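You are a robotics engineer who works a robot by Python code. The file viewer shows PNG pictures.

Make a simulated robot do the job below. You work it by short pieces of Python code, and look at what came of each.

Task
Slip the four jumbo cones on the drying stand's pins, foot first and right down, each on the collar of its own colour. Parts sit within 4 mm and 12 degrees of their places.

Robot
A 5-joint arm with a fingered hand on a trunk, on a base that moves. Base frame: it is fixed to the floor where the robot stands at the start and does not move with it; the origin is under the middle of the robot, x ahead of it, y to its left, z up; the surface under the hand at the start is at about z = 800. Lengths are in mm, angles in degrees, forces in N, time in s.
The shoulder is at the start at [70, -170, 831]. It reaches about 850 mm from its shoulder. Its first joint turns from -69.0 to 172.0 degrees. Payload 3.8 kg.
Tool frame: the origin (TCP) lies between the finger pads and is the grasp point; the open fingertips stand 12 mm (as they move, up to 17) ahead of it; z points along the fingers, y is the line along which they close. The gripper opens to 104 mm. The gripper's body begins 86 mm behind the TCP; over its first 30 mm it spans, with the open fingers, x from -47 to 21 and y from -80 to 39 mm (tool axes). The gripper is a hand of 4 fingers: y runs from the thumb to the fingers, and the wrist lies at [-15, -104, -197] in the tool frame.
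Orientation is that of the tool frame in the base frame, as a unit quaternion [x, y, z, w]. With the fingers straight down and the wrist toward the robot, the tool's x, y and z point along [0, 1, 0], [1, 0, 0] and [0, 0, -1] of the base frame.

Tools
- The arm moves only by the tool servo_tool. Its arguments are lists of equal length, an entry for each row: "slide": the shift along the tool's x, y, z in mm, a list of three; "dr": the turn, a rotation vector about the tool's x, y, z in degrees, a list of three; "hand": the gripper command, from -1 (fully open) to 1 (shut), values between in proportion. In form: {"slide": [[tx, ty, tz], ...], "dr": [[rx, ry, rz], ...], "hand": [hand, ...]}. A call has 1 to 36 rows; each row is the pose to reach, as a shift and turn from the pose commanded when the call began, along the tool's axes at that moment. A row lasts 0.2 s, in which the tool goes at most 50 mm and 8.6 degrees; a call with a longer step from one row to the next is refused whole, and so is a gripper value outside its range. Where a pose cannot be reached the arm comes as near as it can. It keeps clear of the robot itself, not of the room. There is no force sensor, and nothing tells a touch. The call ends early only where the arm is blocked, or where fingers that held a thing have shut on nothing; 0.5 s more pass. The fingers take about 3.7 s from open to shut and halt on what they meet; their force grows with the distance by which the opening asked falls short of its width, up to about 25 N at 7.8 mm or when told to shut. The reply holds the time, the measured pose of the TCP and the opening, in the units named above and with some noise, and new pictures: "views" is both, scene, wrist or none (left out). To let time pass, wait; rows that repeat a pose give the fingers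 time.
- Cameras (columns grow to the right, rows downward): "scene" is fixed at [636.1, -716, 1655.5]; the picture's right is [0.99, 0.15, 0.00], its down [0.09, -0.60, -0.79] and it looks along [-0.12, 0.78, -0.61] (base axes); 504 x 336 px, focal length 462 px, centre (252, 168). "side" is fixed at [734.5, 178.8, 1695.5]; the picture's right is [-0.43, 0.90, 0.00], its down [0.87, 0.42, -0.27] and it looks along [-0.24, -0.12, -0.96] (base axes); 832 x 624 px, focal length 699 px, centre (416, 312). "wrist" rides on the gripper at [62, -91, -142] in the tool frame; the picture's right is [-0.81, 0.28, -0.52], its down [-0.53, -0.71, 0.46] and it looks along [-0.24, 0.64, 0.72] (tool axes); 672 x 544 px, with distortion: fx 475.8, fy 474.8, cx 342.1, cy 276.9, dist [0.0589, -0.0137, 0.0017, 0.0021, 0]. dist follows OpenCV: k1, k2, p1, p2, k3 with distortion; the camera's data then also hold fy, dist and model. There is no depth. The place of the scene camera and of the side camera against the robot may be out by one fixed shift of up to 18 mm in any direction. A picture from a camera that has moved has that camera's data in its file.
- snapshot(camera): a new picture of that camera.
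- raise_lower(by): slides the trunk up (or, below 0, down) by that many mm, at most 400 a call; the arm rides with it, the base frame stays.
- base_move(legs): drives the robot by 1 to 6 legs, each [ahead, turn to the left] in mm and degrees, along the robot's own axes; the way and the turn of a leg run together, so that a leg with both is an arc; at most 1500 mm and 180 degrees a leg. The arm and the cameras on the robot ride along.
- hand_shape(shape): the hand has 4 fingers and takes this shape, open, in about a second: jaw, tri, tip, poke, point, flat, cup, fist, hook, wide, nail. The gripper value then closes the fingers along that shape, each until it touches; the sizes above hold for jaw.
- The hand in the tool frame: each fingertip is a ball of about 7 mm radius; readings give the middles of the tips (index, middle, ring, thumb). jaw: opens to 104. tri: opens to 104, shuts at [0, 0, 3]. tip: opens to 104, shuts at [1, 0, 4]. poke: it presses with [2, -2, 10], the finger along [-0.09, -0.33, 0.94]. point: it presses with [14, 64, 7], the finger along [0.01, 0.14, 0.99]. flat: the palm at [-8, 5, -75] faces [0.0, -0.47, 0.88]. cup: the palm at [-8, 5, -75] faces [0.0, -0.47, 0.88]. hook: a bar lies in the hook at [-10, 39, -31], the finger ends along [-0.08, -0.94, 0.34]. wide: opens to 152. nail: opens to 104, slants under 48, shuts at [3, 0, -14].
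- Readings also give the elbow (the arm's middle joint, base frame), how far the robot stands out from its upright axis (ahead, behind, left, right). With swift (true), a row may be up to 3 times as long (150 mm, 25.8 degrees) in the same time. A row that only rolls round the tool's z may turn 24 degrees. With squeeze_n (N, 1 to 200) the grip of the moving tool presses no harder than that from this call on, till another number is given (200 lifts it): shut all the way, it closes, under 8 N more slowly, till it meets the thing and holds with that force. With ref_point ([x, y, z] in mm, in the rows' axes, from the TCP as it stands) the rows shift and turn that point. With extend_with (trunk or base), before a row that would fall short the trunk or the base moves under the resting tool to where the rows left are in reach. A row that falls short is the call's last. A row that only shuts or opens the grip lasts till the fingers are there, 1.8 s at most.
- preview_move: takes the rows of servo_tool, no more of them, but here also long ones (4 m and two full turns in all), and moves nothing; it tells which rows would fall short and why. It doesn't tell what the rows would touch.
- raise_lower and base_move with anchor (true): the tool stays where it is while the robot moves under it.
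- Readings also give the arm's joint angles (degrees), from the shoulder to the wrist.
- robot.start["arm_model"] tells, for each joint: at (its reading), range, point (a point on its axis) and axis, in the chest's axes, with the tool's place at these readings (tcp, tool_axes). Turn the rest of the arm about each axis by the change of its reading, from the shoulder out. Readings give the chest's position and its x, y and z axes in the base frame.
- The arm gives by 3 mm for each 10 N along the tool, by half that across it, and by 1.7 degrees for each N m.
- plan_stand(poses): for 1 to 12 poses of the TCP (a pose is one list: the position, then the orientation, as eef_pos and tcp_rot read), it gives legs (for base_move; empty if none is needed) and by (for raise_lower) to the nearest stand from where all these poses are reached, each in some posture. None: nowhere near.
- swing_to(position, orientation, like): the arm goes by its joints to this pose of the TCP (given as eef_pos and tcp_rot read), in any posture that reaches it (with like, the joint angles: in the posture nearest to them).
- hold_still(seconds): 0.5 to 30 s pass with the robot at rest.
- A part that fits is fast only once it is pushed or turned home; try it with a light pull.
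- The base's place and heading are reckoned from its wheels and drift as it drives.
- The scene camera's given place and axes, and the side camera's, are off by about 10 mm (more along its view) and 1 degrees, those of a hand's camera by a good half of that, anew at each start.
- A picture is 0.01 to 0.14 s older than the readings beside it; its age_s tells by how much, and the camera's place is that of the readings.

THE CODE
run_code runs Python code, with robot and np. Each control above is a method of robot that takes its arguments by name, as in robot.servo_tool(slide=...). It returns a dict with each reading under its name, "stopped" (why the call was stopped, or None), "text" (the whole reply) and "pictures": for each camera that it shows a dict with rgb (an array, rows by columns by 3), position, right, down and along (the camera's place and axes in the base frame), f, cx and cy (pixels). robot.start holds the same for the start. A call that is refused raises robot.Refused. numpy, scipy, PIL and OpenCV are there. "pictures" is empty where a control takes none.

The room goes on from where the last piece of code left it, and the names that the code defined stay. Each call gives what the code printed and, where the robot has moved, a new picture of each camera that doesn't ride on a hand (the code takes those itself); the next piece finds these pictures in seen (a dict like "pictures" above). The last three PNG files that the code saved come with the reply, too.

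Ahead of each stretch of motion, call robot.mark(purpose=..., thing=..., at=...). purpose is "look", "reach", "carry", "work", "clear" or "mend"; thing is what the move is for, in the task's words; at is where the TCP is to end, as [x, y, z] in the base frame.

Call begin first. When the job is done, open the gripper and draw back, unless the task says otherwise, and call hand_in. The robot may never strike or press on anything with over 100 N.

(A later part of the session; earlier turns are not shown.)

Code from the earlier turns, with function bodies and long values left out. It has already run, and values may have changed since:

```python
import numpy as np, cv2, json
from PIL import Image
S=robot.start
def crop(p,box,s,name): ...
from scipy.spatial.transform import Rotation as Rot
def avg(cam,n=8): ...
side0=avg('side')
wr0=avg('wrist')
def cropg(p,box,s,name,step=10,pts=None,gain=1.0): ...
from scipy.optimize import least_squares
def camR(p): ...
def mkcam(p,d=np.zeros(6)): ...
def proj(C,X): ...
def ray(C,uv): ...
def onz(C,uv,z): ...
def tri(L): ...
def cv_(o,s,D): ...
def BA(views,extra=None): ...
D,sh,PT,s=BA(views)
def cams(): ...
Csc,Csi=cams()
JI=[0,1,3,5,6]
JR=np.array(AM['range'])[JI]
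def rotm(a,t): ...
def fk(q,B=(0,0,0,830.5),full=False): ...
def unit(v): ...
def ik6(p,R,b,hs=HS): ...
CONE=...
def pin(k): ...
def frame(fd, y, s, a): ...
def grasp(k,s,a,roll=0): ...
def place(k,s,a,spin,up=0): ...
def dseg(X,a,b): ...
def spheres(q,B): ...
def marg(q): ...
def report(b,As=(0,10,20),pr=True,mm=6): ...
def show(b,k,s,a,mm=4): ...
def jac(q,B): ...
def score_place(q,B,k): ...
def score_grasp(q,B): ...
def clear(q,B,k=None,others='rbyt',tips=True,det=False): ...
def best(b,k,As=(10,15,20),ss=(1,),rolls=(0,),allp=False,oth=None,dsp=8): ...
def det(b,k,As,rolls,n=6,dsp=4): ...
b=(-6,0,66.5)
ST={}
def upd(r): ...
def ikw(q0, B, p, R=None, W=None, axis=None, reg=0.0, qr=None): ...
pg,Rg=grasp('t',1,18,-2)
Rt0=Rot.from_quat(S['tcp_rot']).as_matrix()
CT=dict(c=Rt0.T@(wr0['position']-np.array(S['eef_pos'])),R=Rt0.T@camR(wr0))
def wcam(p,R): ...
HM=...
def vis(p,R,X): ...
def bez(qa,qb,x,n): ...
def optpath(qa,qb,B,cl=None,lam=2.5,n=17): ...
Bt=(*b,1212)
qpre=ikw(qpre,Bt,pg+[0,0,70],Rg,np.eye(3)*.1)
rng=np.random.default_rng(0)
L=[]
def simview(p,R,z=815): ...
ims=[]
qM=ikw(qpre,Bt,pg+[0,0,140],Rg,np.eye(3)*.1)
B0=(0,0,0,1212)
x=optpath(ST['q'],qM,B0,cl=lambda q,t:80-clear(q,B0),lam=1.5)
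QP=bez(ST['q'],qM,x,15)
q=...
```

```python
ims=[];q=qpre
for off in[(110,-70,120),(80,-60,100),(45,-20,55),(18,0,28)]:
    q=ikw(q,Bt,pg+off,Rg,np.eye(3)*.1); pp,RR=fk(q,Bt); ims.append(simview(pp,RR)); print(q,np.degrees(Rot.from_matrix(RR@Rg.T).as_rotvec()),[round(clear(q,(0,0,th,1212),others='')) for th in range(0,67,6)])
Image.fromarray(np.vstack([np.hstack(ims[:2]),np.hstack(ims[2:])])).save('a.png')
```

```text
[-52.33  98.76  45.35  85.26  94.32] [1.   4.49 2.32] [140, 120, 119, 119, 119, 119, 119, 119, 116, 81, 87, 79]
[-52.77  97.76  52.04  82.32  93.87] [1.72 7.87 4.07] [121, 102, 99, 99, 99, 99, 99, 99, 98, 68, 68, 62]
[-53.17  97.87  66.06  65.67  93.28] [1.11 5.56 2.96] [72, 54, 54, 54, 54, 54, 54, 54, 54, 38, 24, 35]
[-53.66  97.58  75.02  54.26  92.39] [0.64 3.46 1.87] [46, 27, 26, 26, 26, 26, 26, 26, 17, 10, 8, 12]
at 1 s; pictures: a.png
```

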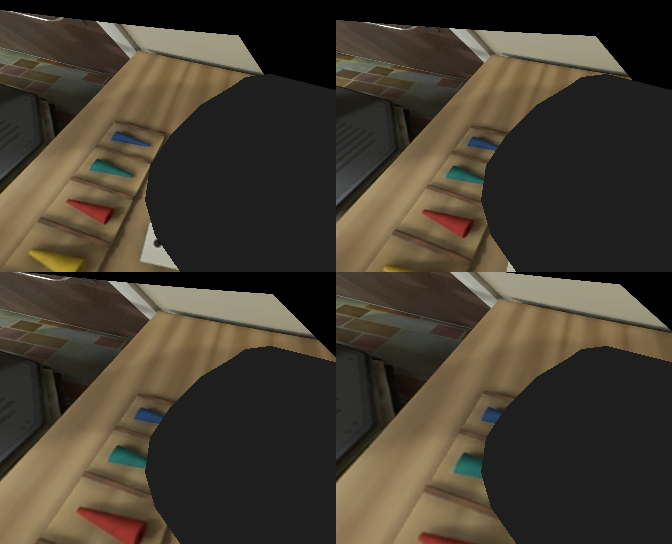

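```python
qM=ikw(qpre,Bt,pg+[110,-70,125],Rg,np.eye(3)*.1)
print('jar',onz(mkcam(wr0,D[0]),(612,520),850))
def hv(w): return float(np.clip(1-w/52,-1,1))
def rows(poses,hands,ref=None):
    p0,R0_=ref if ref is not None else (ST['p'],ST['R'])
    if np.isscalar(hands): hands=[hands]*len(poses)
    return dict(slide=[(R0_.T@(p-p0)).round(2).tolist() for p,R in poses],dr=[np.degrees(Rot.from_matrix(R0_.T@R).as_rotvec()).round(3).tolist() for p,R in poses],hand=[float(h) for h in hands])
def resample(Q,B,mm=45,deg=7.8,jd=12,ease=True):
    F=[fk(q,B) for q in Q]
    d=[max(np.linalg.norm(F[i+1][0]-F[i][0])/mm,np.degrees(Rot.from_matrix(F[i][1].T@F[i+1][1]).magnitude())/deg,np.abs(Q[i+1]-Q[i]).max()/jd) for i in range(len(Q)-1)]
    s=np.r_[0,np.cumsum(d)]; n=max(2,int(np.ceil(s[-1]+(1 if ease else 0))))
    w=np.ones(n)
    if ease: w[0]=w[-1]=.5
    t=np.cumsum(w)/w.sum()*s[-1]
    return np.array([np.interp(t,s,Q[:,j]) for j in range(5)]).T
def fkerr():
    p,R=fk(ST['q'],ST['B']); return ST['p']-p,np.degrees(Rot.from_matrix(ST['R']@R.T).as_rotvec())
robot.mark(purpose='reach',thing='teal cone',at=[535,131,823])
r=robot.raise_lower(by=381); upd(r); print(r['text'],fkerr())
x=optpath(ST['q'],qM,ST['B'],cl=lambda q,t:80-clear(q,B0),lam=1.8); QP=resample(bez(ST['q'],qM,x,200),ST['B']); print(len(QP))
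for q in QP[::3]:
    pp,RR,pts,_=fk(q,ST['B'],True); print(q.round(0),pp.round(0),pts[3].round(0),pts[2].round(0),round(clear(q,ST['B'])))
RW=rows([fk(q,ST['B']) for q in QP],np.linspace(-1,hv(29),len(QP)+1)[1:])
print(robot.preview_move(**RW)['text'])
```

```text
jar [ 754.09 -497.62  850.  ]
t: 5.6
eef_pos: [598.1, -34.5, 1457.4]
tcp_rot: [0.707, 0.707, 0.001, 0.001]
width: 102.1
shape: tri
fingertips: [[9.1, 57.9, 3.3], [-9.5, 59.6, 4.3], [-25.3, -6.9, -55.1], [-0.4, -61.0, 2.3]]
joint angles: [126.9, -11.2, 0.0, 20.3, 0.0, -110.2, 11.2]
elbow: [321.9, -104.1, 1433.2]
trunk travel left (down, up): [-664.0, 276.0]
robot x, y, heading: [-6.0, 0.7, 0.1]
stands out: [673.0, 272.0, 309.0, 309.0]
chest position: [0.2, -0.1, 1212.4]
chest axes: [[1.0, 0.0, 0.0003], [0.0, 1.0, 0.0], [-0.0003, 0.0, 1.0]] (array([ 0.7 ,  0.42, -0.69]), array([-0.01, -0.15, -0.02]))
28
[ 124.  -11.   26. -111.   12.] [ 606.  -34. 1457.] [ 494.  -53. 1650.] [ 331. -105. 1422.] 312
[ 103.   -8.   62. -110.   17.] [ 651.  -58. 1428.] [ 493. -100. 1580.] [ 392. -122. 1315.] 277
[  80.   -0.   93. -100.   25.] [ 678. -139. 1368.] [ 475. -169. 1458.] [ 409. -169. 1181.] 252
[ 57.  14. 112. -77.  37.] [ 672. -244. 1312.] [ 449. -231. 1328.] [ 363. -249. 1057.] 194
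[ 35.  33. 115. -42.  51.] [ 651. -314. 1263.] [ 433. -304. 1213.] [ 256. -355.  995.] 185
[ 17.  52. 106.  -6.  65.] [ 630. -348. 1187.] [ 419. -399. 1132.] [ 159. -438. 1022.] 237
[ 0. 70. 89. 29. 77.] [ 574. -403. 1089.] [ 383. -519. 1087.] [ 100. -489. 1097.] 221
[-16.  85.  72.  57.  86.] [ 487. -474. 1024.] [ 336. -625. 1091.] [  90. -508. 1174.] 194
[-34.  95.  55.  78.  92.] [ 395. -535.  988.] [ 298. -694. 1112.] [ 111. -508. 1220.] 168
[-52.  99.  45.  86.  95.] [ 316. -573.  945.] [ 267. -724. 1102.] [ 130. -505. 1222.] 145
every row is in reach
fingertips at the last pose, as now bent (base frame): [[360.0, -539.0, 951.0], [369.0, -552.0, 941.0], [329.0, -622.0, 981.0], [260.0, -601.0, 941.0]]
at 6 s; pictures: scene, side
```

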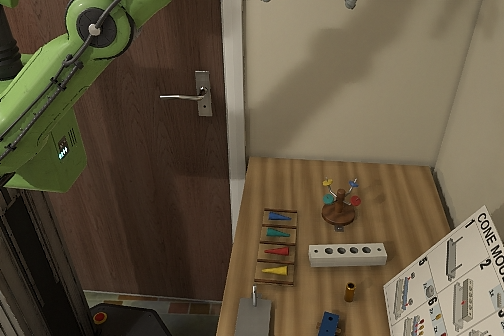

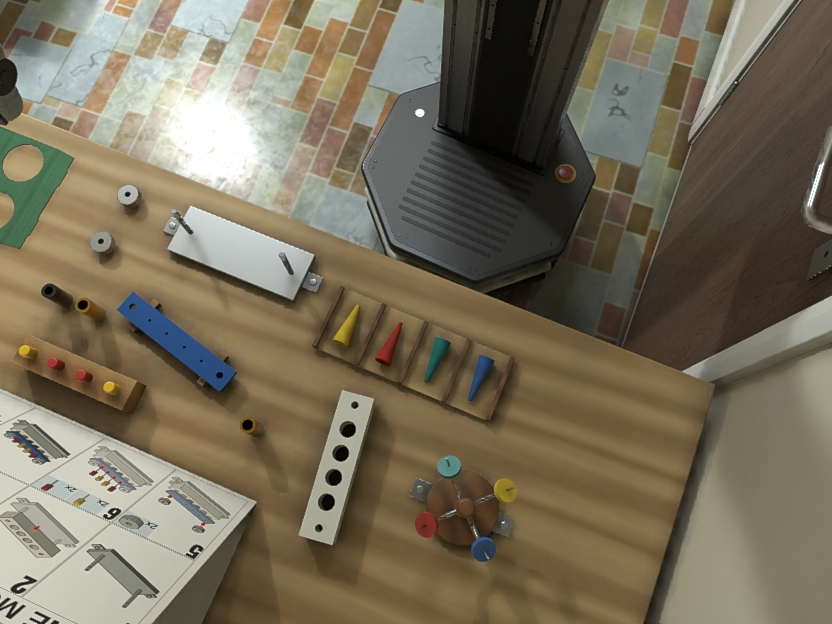

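```python
def snapw(n=4):
    q=avg('wrist',n); q['st']={k:(v.copy() if hasattr(v,'copy') else v) for k,v in ST.items()}; return q
side2=avg('side',12); scene2=avg('scene',16); wr2=snapw(8)
def go(poses,hands,ref=None,**kw):
    RW=rows(poses,hands,ref); r=robot.servo_tool(**RW,**kw); upd(r)
    p,R=poses[-1]; ST['cmd']=(p,R)
    print('stopped',r['stopped'],'t',r['t'],'p',ST['p'],'err',ST['p']-p,'rot',np.degrees(Rot.from_matrix(ST['R']@R.T).as_rotvec()),'q',ST['q'],'B',ST['B'],'w',ST['w'],'tips',ST['tips'].tolist())
    return r
r=go([fk(q,ST['B']) for q in QP],np.linspace(-1,hv(29),len(QP)+1)[1:]); print(r['text'],fkerr())
wr3=snapw()
cropg(scene2,(315,170,370,235),16,'a.png',5)
Image.fromarray(wr2['rgb']).save('b.png');Image.fromarray(wr3['rgb']).save('c.png')
```

```text
stopped None t 11.7 p [ 314.5 -575.   944.9] err [-1.47 -1.95  0.29] rot [ 0.11 -0.    0.23] q [-52.2  98.9  44.4  87.   94.4] B [   0.5   -0.4    0.  1212.2] w 30.5 tips [[7.5, 20.8, 3.8], [-9.5, 22.3, 3.0], [-25.9, -7.0, -54.0], [0.0, -22.7, 2.4]]
t: 11.7
eef_pos: [314.5, -575.0, 944.9]
tcp_rot: [0.49, 0.832, 0.157, -0.206]
width: 30.5
shape: tri
fingertips: [[7.5, 20.8, 3.8], [-9.5, 22.3, 3.0], [-25.9, -7.0, -54.0], [0.0, -22.7, 2.4]]
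joint angles: [-52.2, 98.9, 0.0, 44.4, 0.0, 87.0, 94.4]
elbow: [130.1, -504.6, 1220.3]
joints allow a turn about the tool's z of: [0.0, 0.0]
trunk travel left (down, up): [-664.0, 276.0]
robot x, y, heading: [-6.0, 0.7, 0.1]
stands out: [380.0, 272.0, 309.0, 783.0]
chest position: [0.5, -0.4, 1212.2]
chest axes: [[1.0, 0.0, 0.0], [0.0, 1.0, 0.0003], [0.0, -0.0003, 1.0]] (array([ 0.31, -0.92, -0.43]), array([ 0.  ,  0.05, -0.06]))
at 12 s; pictures: scene, side, a.png, b.png, c.png
```

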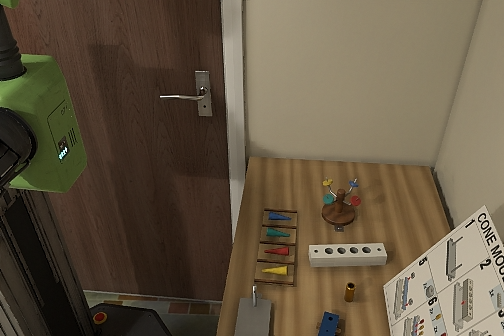

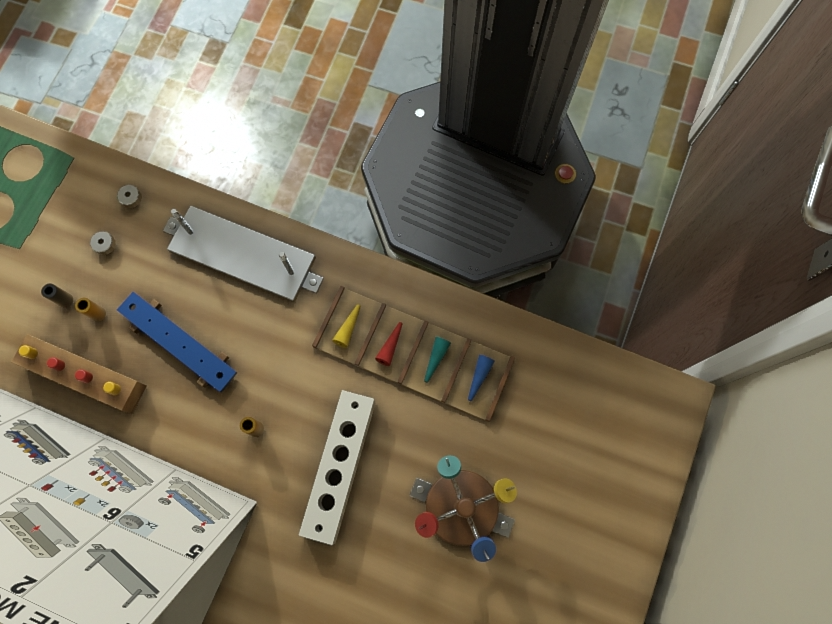

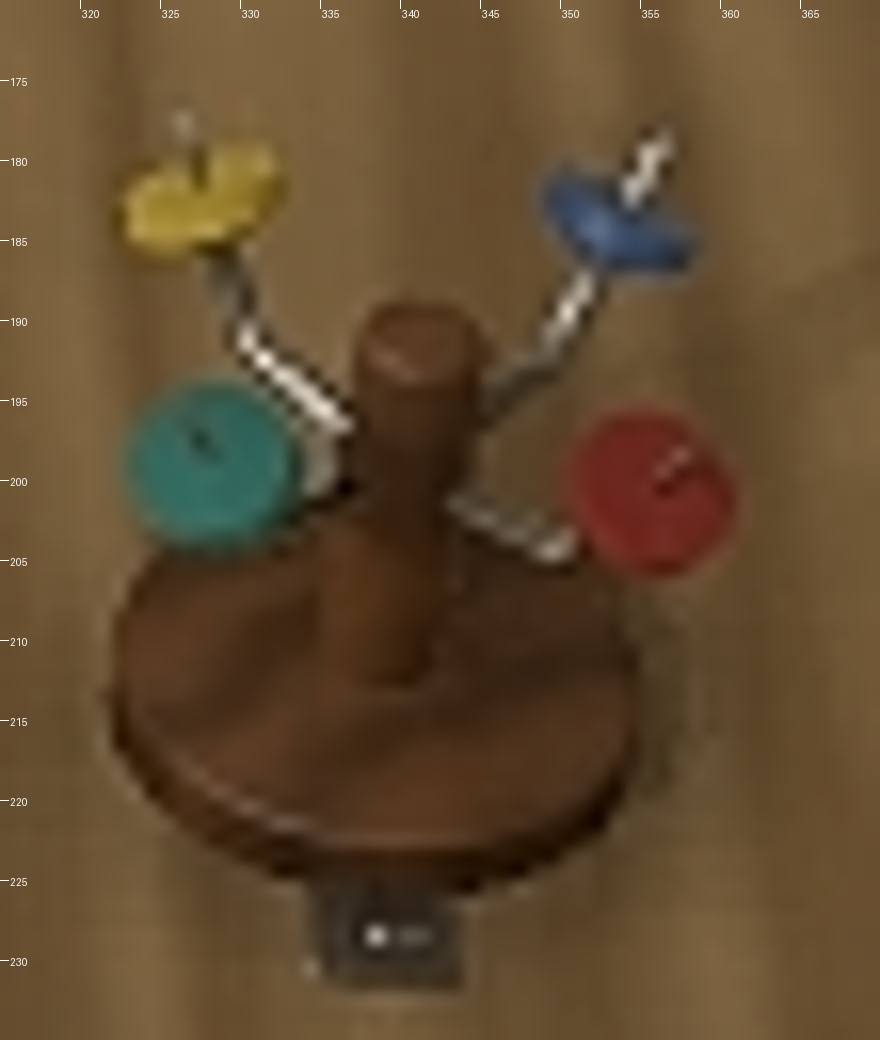

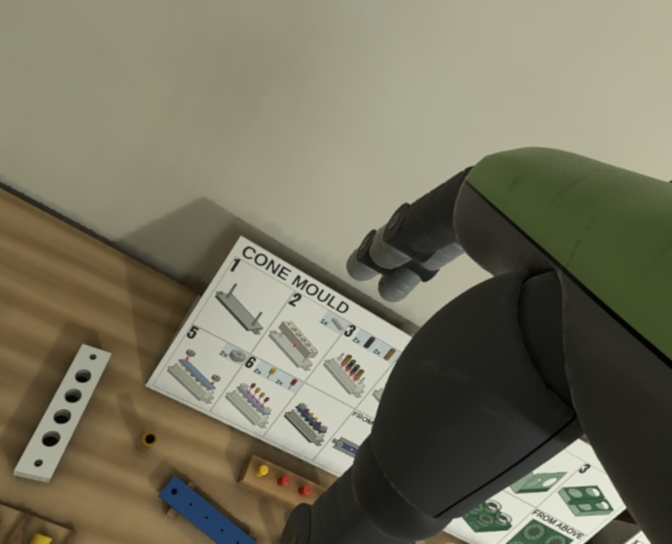

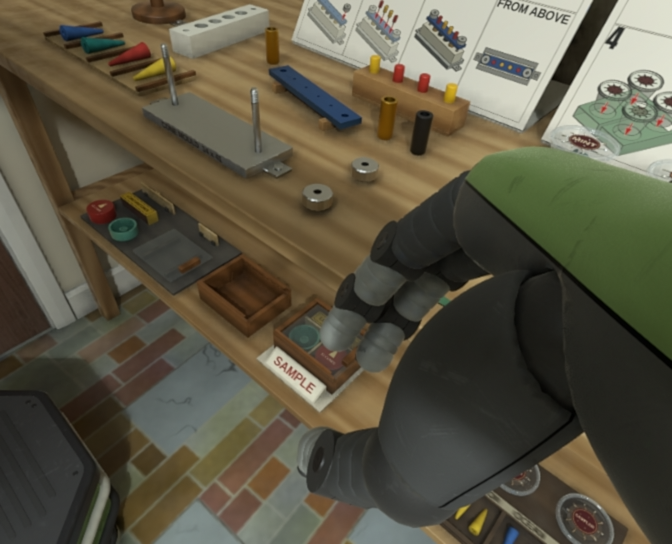

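```python
r=robot.base_move(legs=[[0,66.5]]); upd(r); ST['cmd']=(ST['p'],ST['R']); print(r['text'],fkerr())
wr4=snapw(8); side4=avg('side',6); scene4=avg('scene',6)
cropg(wr4,(0,60,400,544),2.6,'a.png',20,gain=1.3)
```

```text
t: 15.1
eef_pos: [653.1, 59.3, 945.0]
tcp_rot: [-0.048, 0.965, 0.018, -0.256]
width: 30.4
shape: tri
fingertips: [[7.5, 20.8, 3.8], [-9.5, 22.3, 3.0], [-25.3, -7.1, -55.3], [0.0, -22.7, 2.4]]
joint angles: [-52.2, 98.9, 0.0, 44.2, 0.0, 87.0, 94.3]
elbow: [515.8, -80.1, 1221.1]
trunk travel left (down, up): [-665.0, 275.0]
robot x, y, heading: [-2.1, 0.1, 66.8]
stands out: [380.0, 272.0, 309.0, 783.0]
chest position: [0.9, 0.6, 1212.3]
chest axes: [[0.3954, 0.9185, 0.0002], [-0.9185, 0.3954, 0.0005], [0.0004, -0.0004, 1.0]] (array([ 0.14, -2.13, -0.67]), array([-0.04, -0.04, -0.04]))
at 15 s; pictures: scene, side, a.png
```

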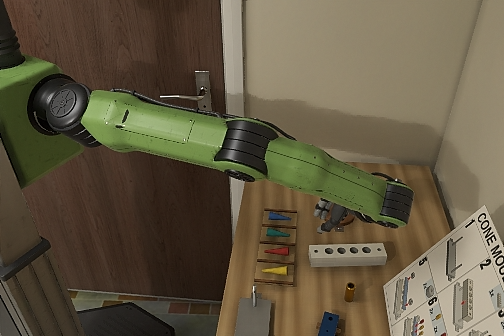

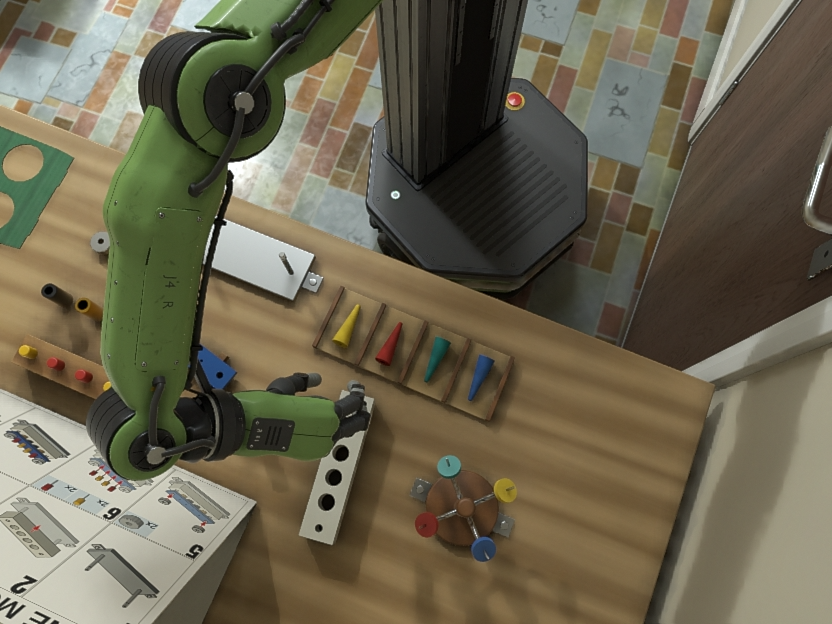

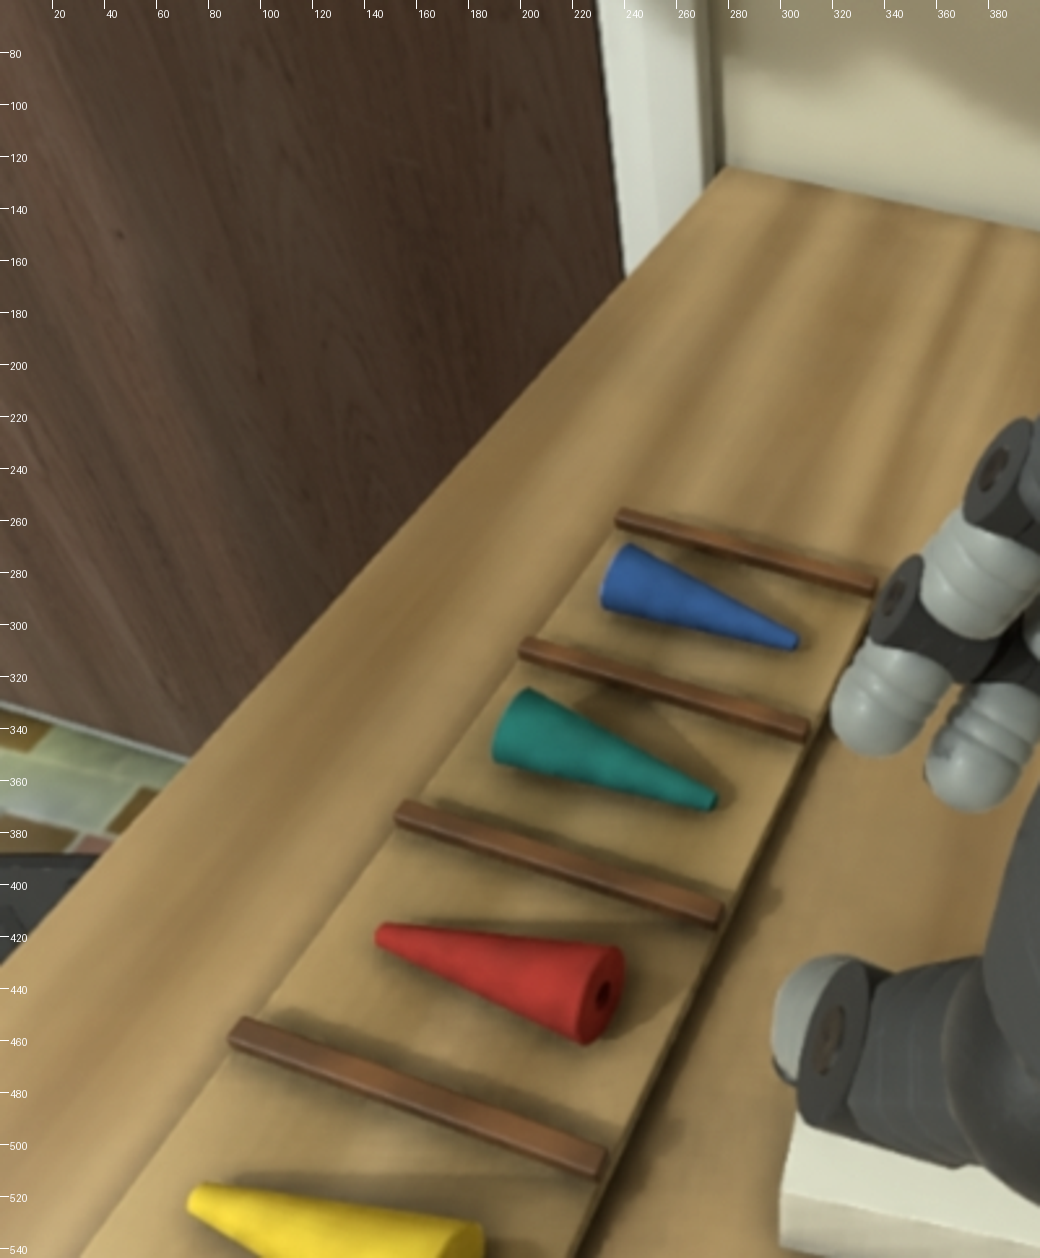

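```python
cropg(wr3,(30,0,470,220),2.8,'a.png',20,gain=1.4)
cropg(wr2,(0,230,330,544),3.6,'b.png',20,gain=1.4)
cropg(side2,(0,170,330,440),3.6,'c.png',20,gain=1.2)
```

```text
at 15 s; pictures: a.png, b.png, c.png
```

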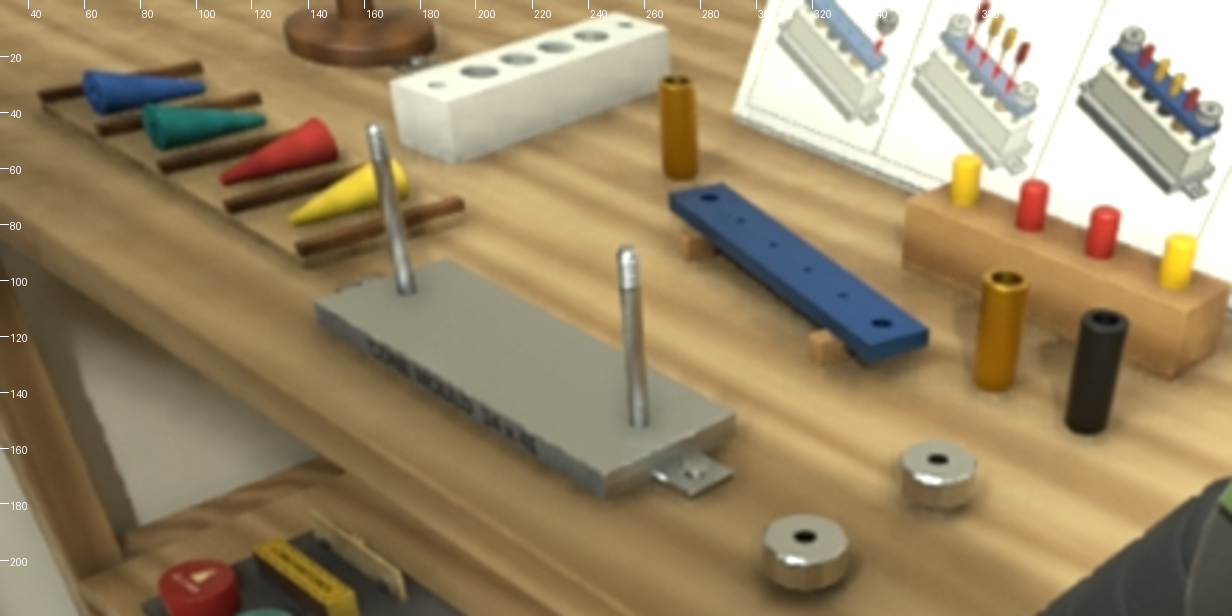

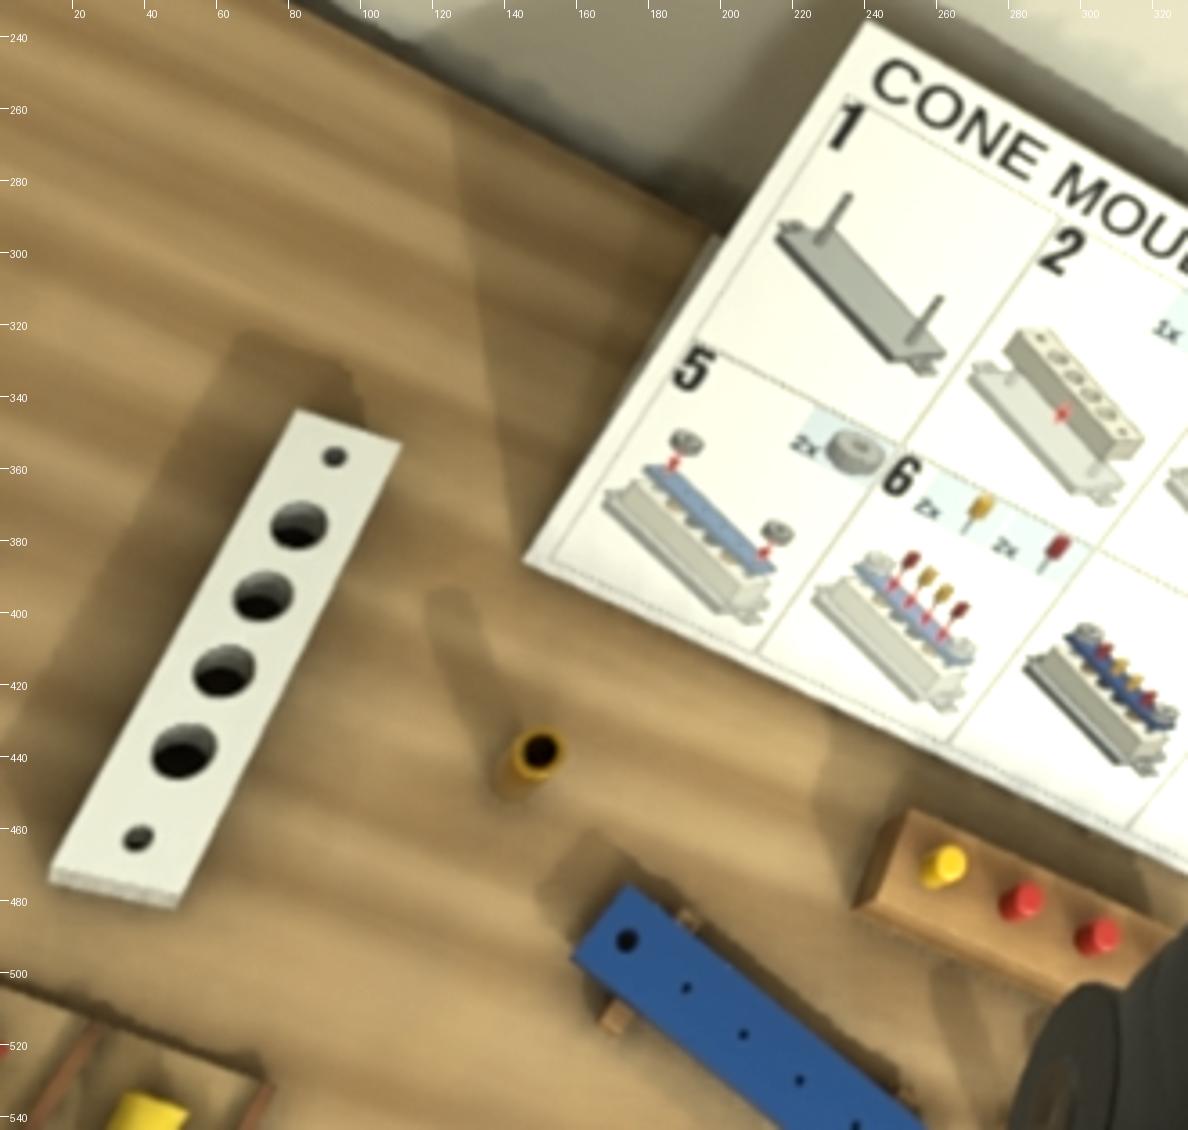

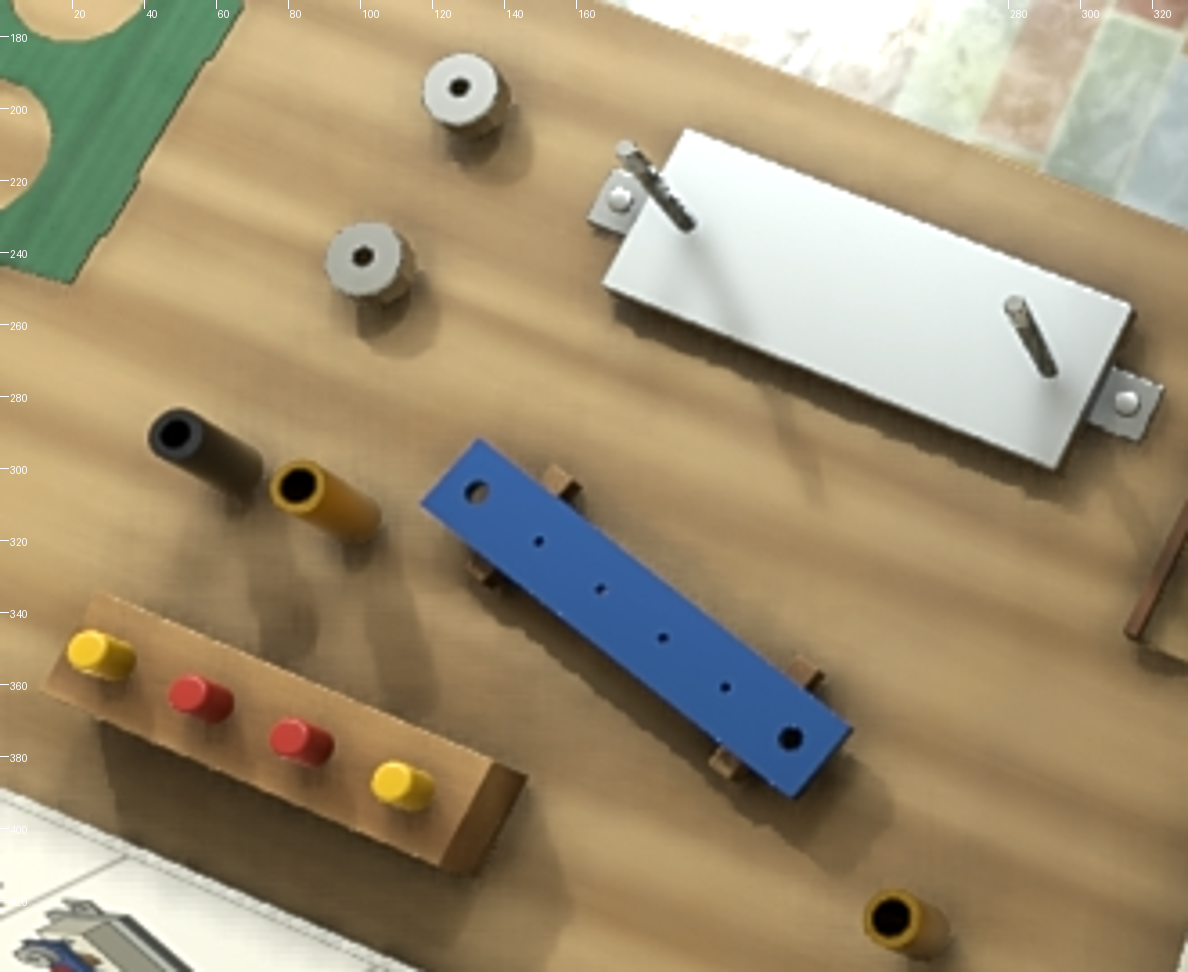

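```python
cropg(wr4,(70,240,400,530),3.8,'a.png',20,gain=1.4)
cropg(side4,(280,355,385,450),10,'b.png',10,gain=1.4)
cropg(wr2,(330,220,440,320),9,'c.png',10,gain=1.6)
```

```text
at 15 s; pictures: a.png, b.png, c.png
```

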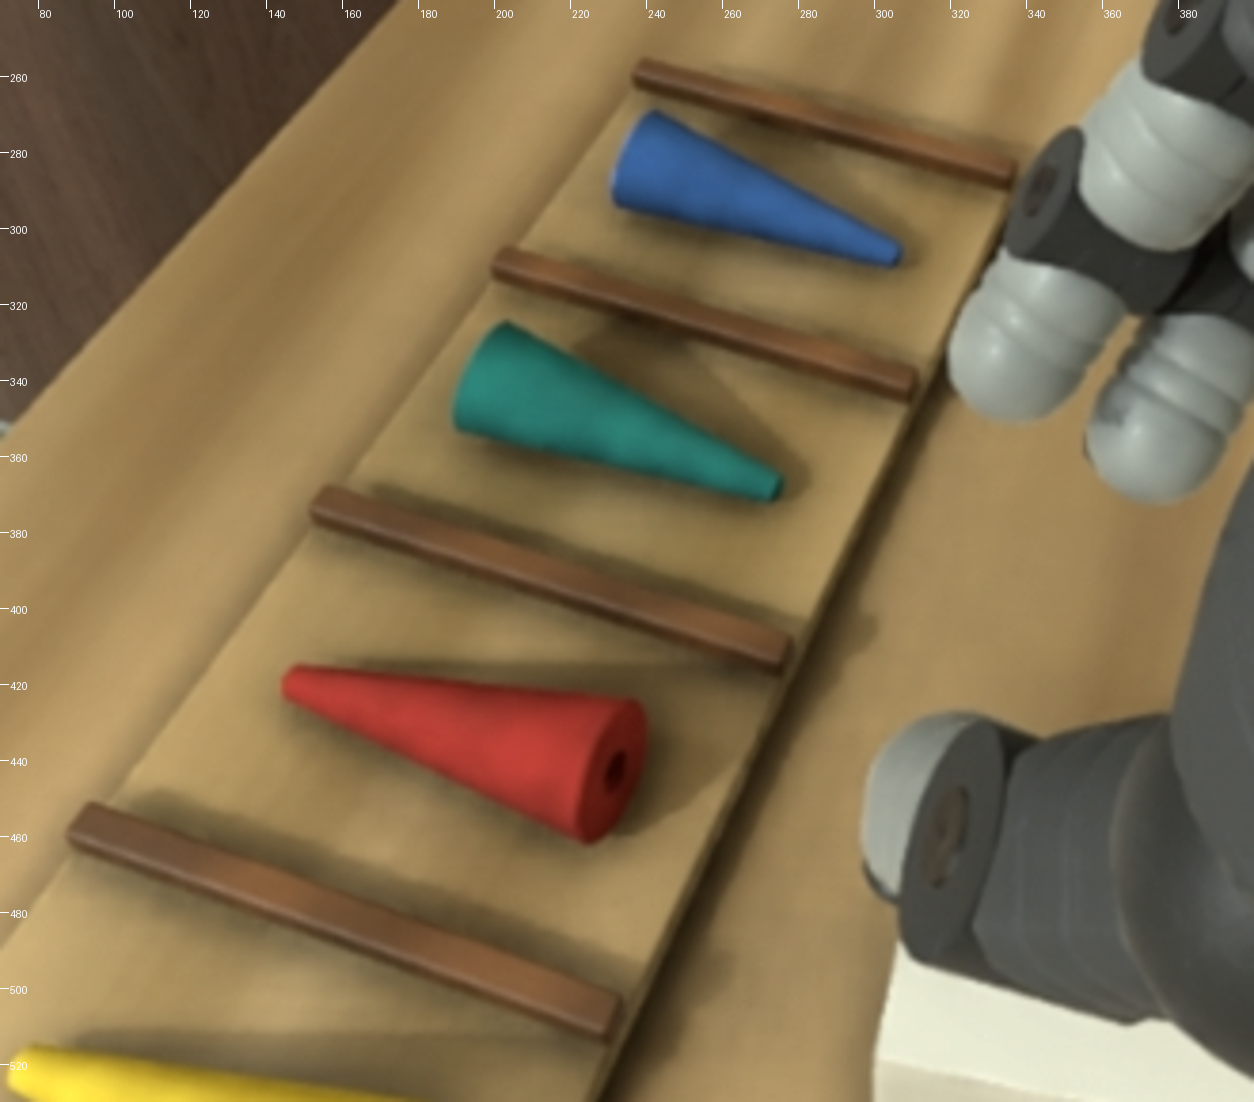

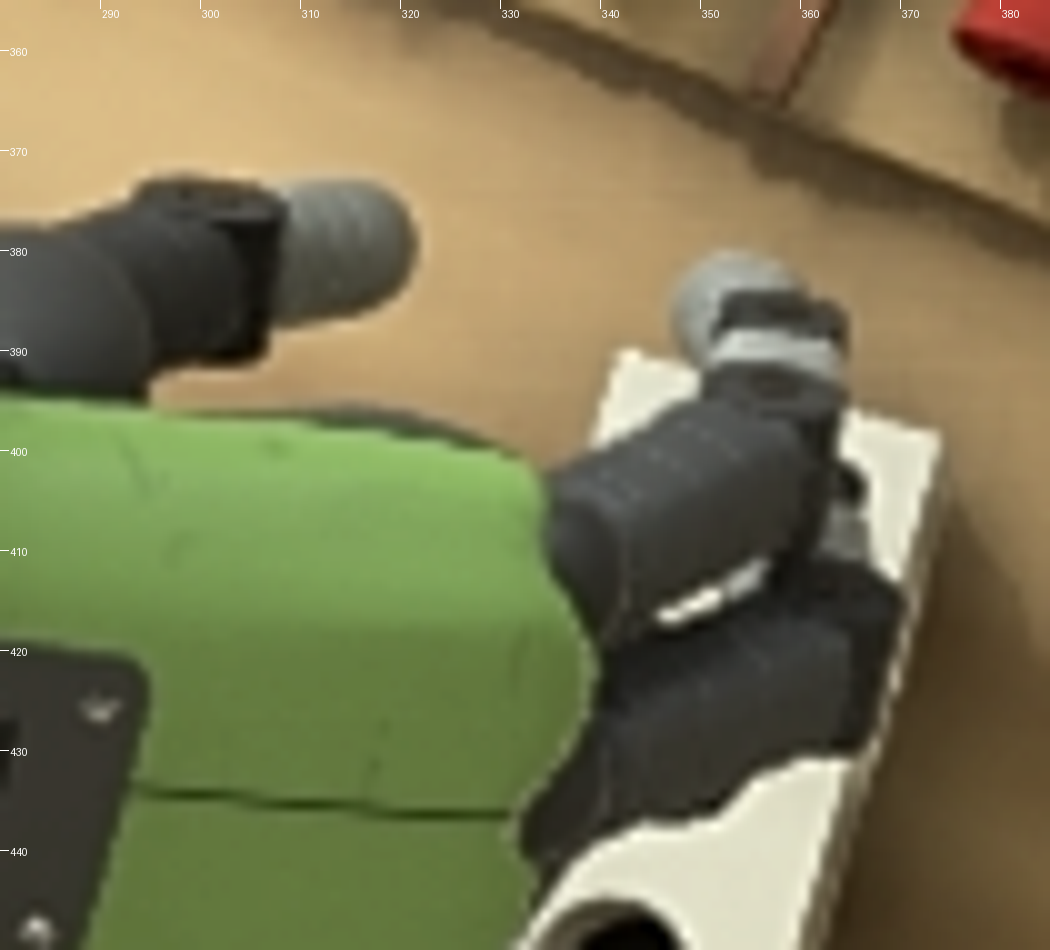

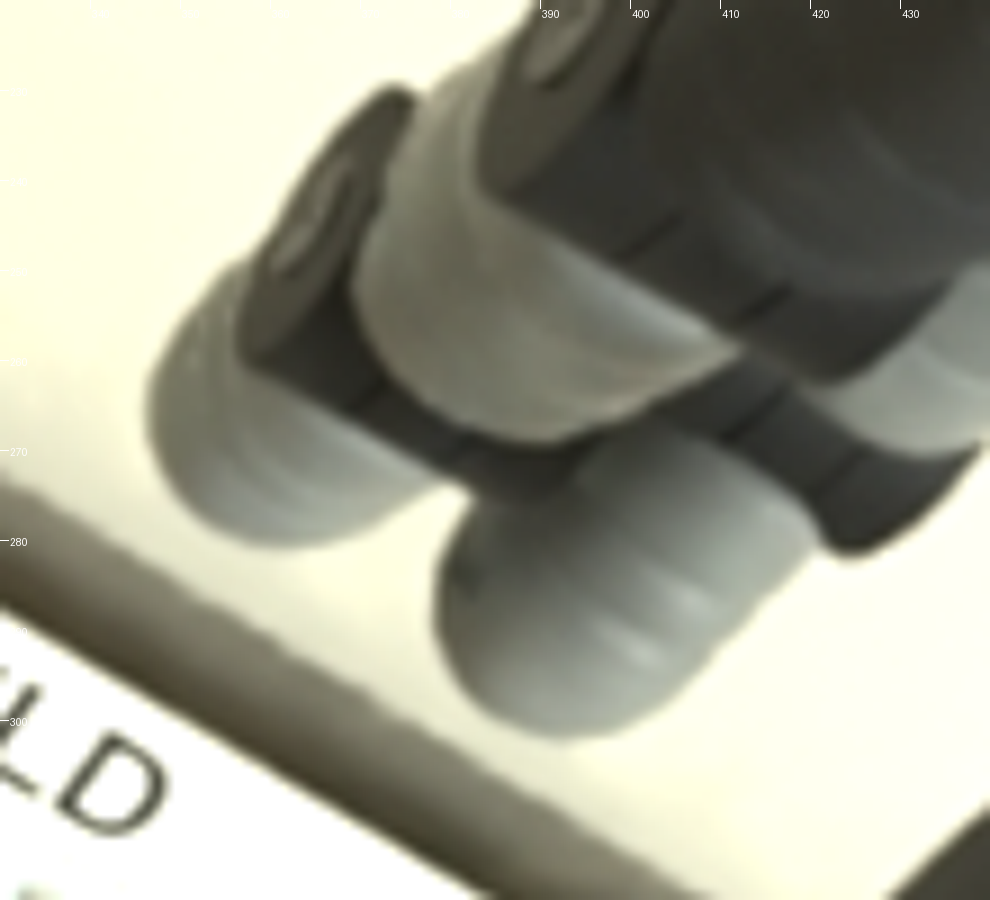

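```python
wr0['st']=dict(p=np.array(S['eef_pos']),R=Rt0,q=np.array(S['joint angles'])[JI],B=np.array([-.5,-.4,0,830.5]),tips=np.array(S['fingertips']))
np.set_printoptions(precision=4)
for w in(wr0,wr2,wr3,wr4):
    st=w['st']; p,R=fk(st['q'],st['B'])
    print(st['R'].T@(w['position']-st['p']),R.T@(w['position']-p),(st['R'].T@camR(w)).T.ravel(),w['pos_std'])
np.set_printoptions(precision=2)
print({k:v for k,v in robot.snapshot(camera='wrist')['pictures']['wrist'].items() if k!='rgb'})
print(side4['position'],side0['position'],scene4['position'])
```

```text
[  62.      -89.5985 -142.054 ] [  63.5212  -89.6482 -141.7873] [-0.8104  0.2761 -0.5167 -0.5322 -0.7157  0.4522 -0.2449  0.6415  0.727 ] [0. 0. 0.]
[  61.5     -90.7968 -142.6574] [  61.9728  -90.452  -141.7168] [-0.81    0.2756 -0.5176 -0.5323 -0.7159  0.4518 -0.246   0.6415  0.7266] [0. 0. 0.]
[  63.9328  -91.5964 -141.4616] [  62.9648  -91.6743 -141.616 ] [-0.8093  0.2742 -0.5194 -0.5337 -0.7125  0.4555 -0.2452  0.6459  0.723 ] [0. 0. 0.]
[  62.6962  -90.3494 -141.183 ] [  62.646   -92.4136 -140.6804] [-0.8114  0.2741 -0.5163 -0.5315 -0.7137  0.4563 -0.2434  0.6447  0.7247] [0. 0. 0.]
{'position': array([ 676.5,  -38.4, 1093.1]), 'right': array([0.93, 0.35, 0.06]), 'down': array([ 0.29, -0.65, -0.7 ]), 'along': array([-0.2 ,  0.67, -0.71]), 'f': 475.8, 'cx': 342.1, 'cy': 276.9, 'fy': 474.8, 'dist': array([ 0.06, -0.01,  0.  ,  0.  ,  0.  ]), 'model': 'radial', 'age_s': 0.019}
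[ 734.5  178.9 1695.5] [ 734.5  178.8 1695.5] [ 636.2 -715.9 1655.5]
at 15 s; pictures: none, as the robot has not moved
```

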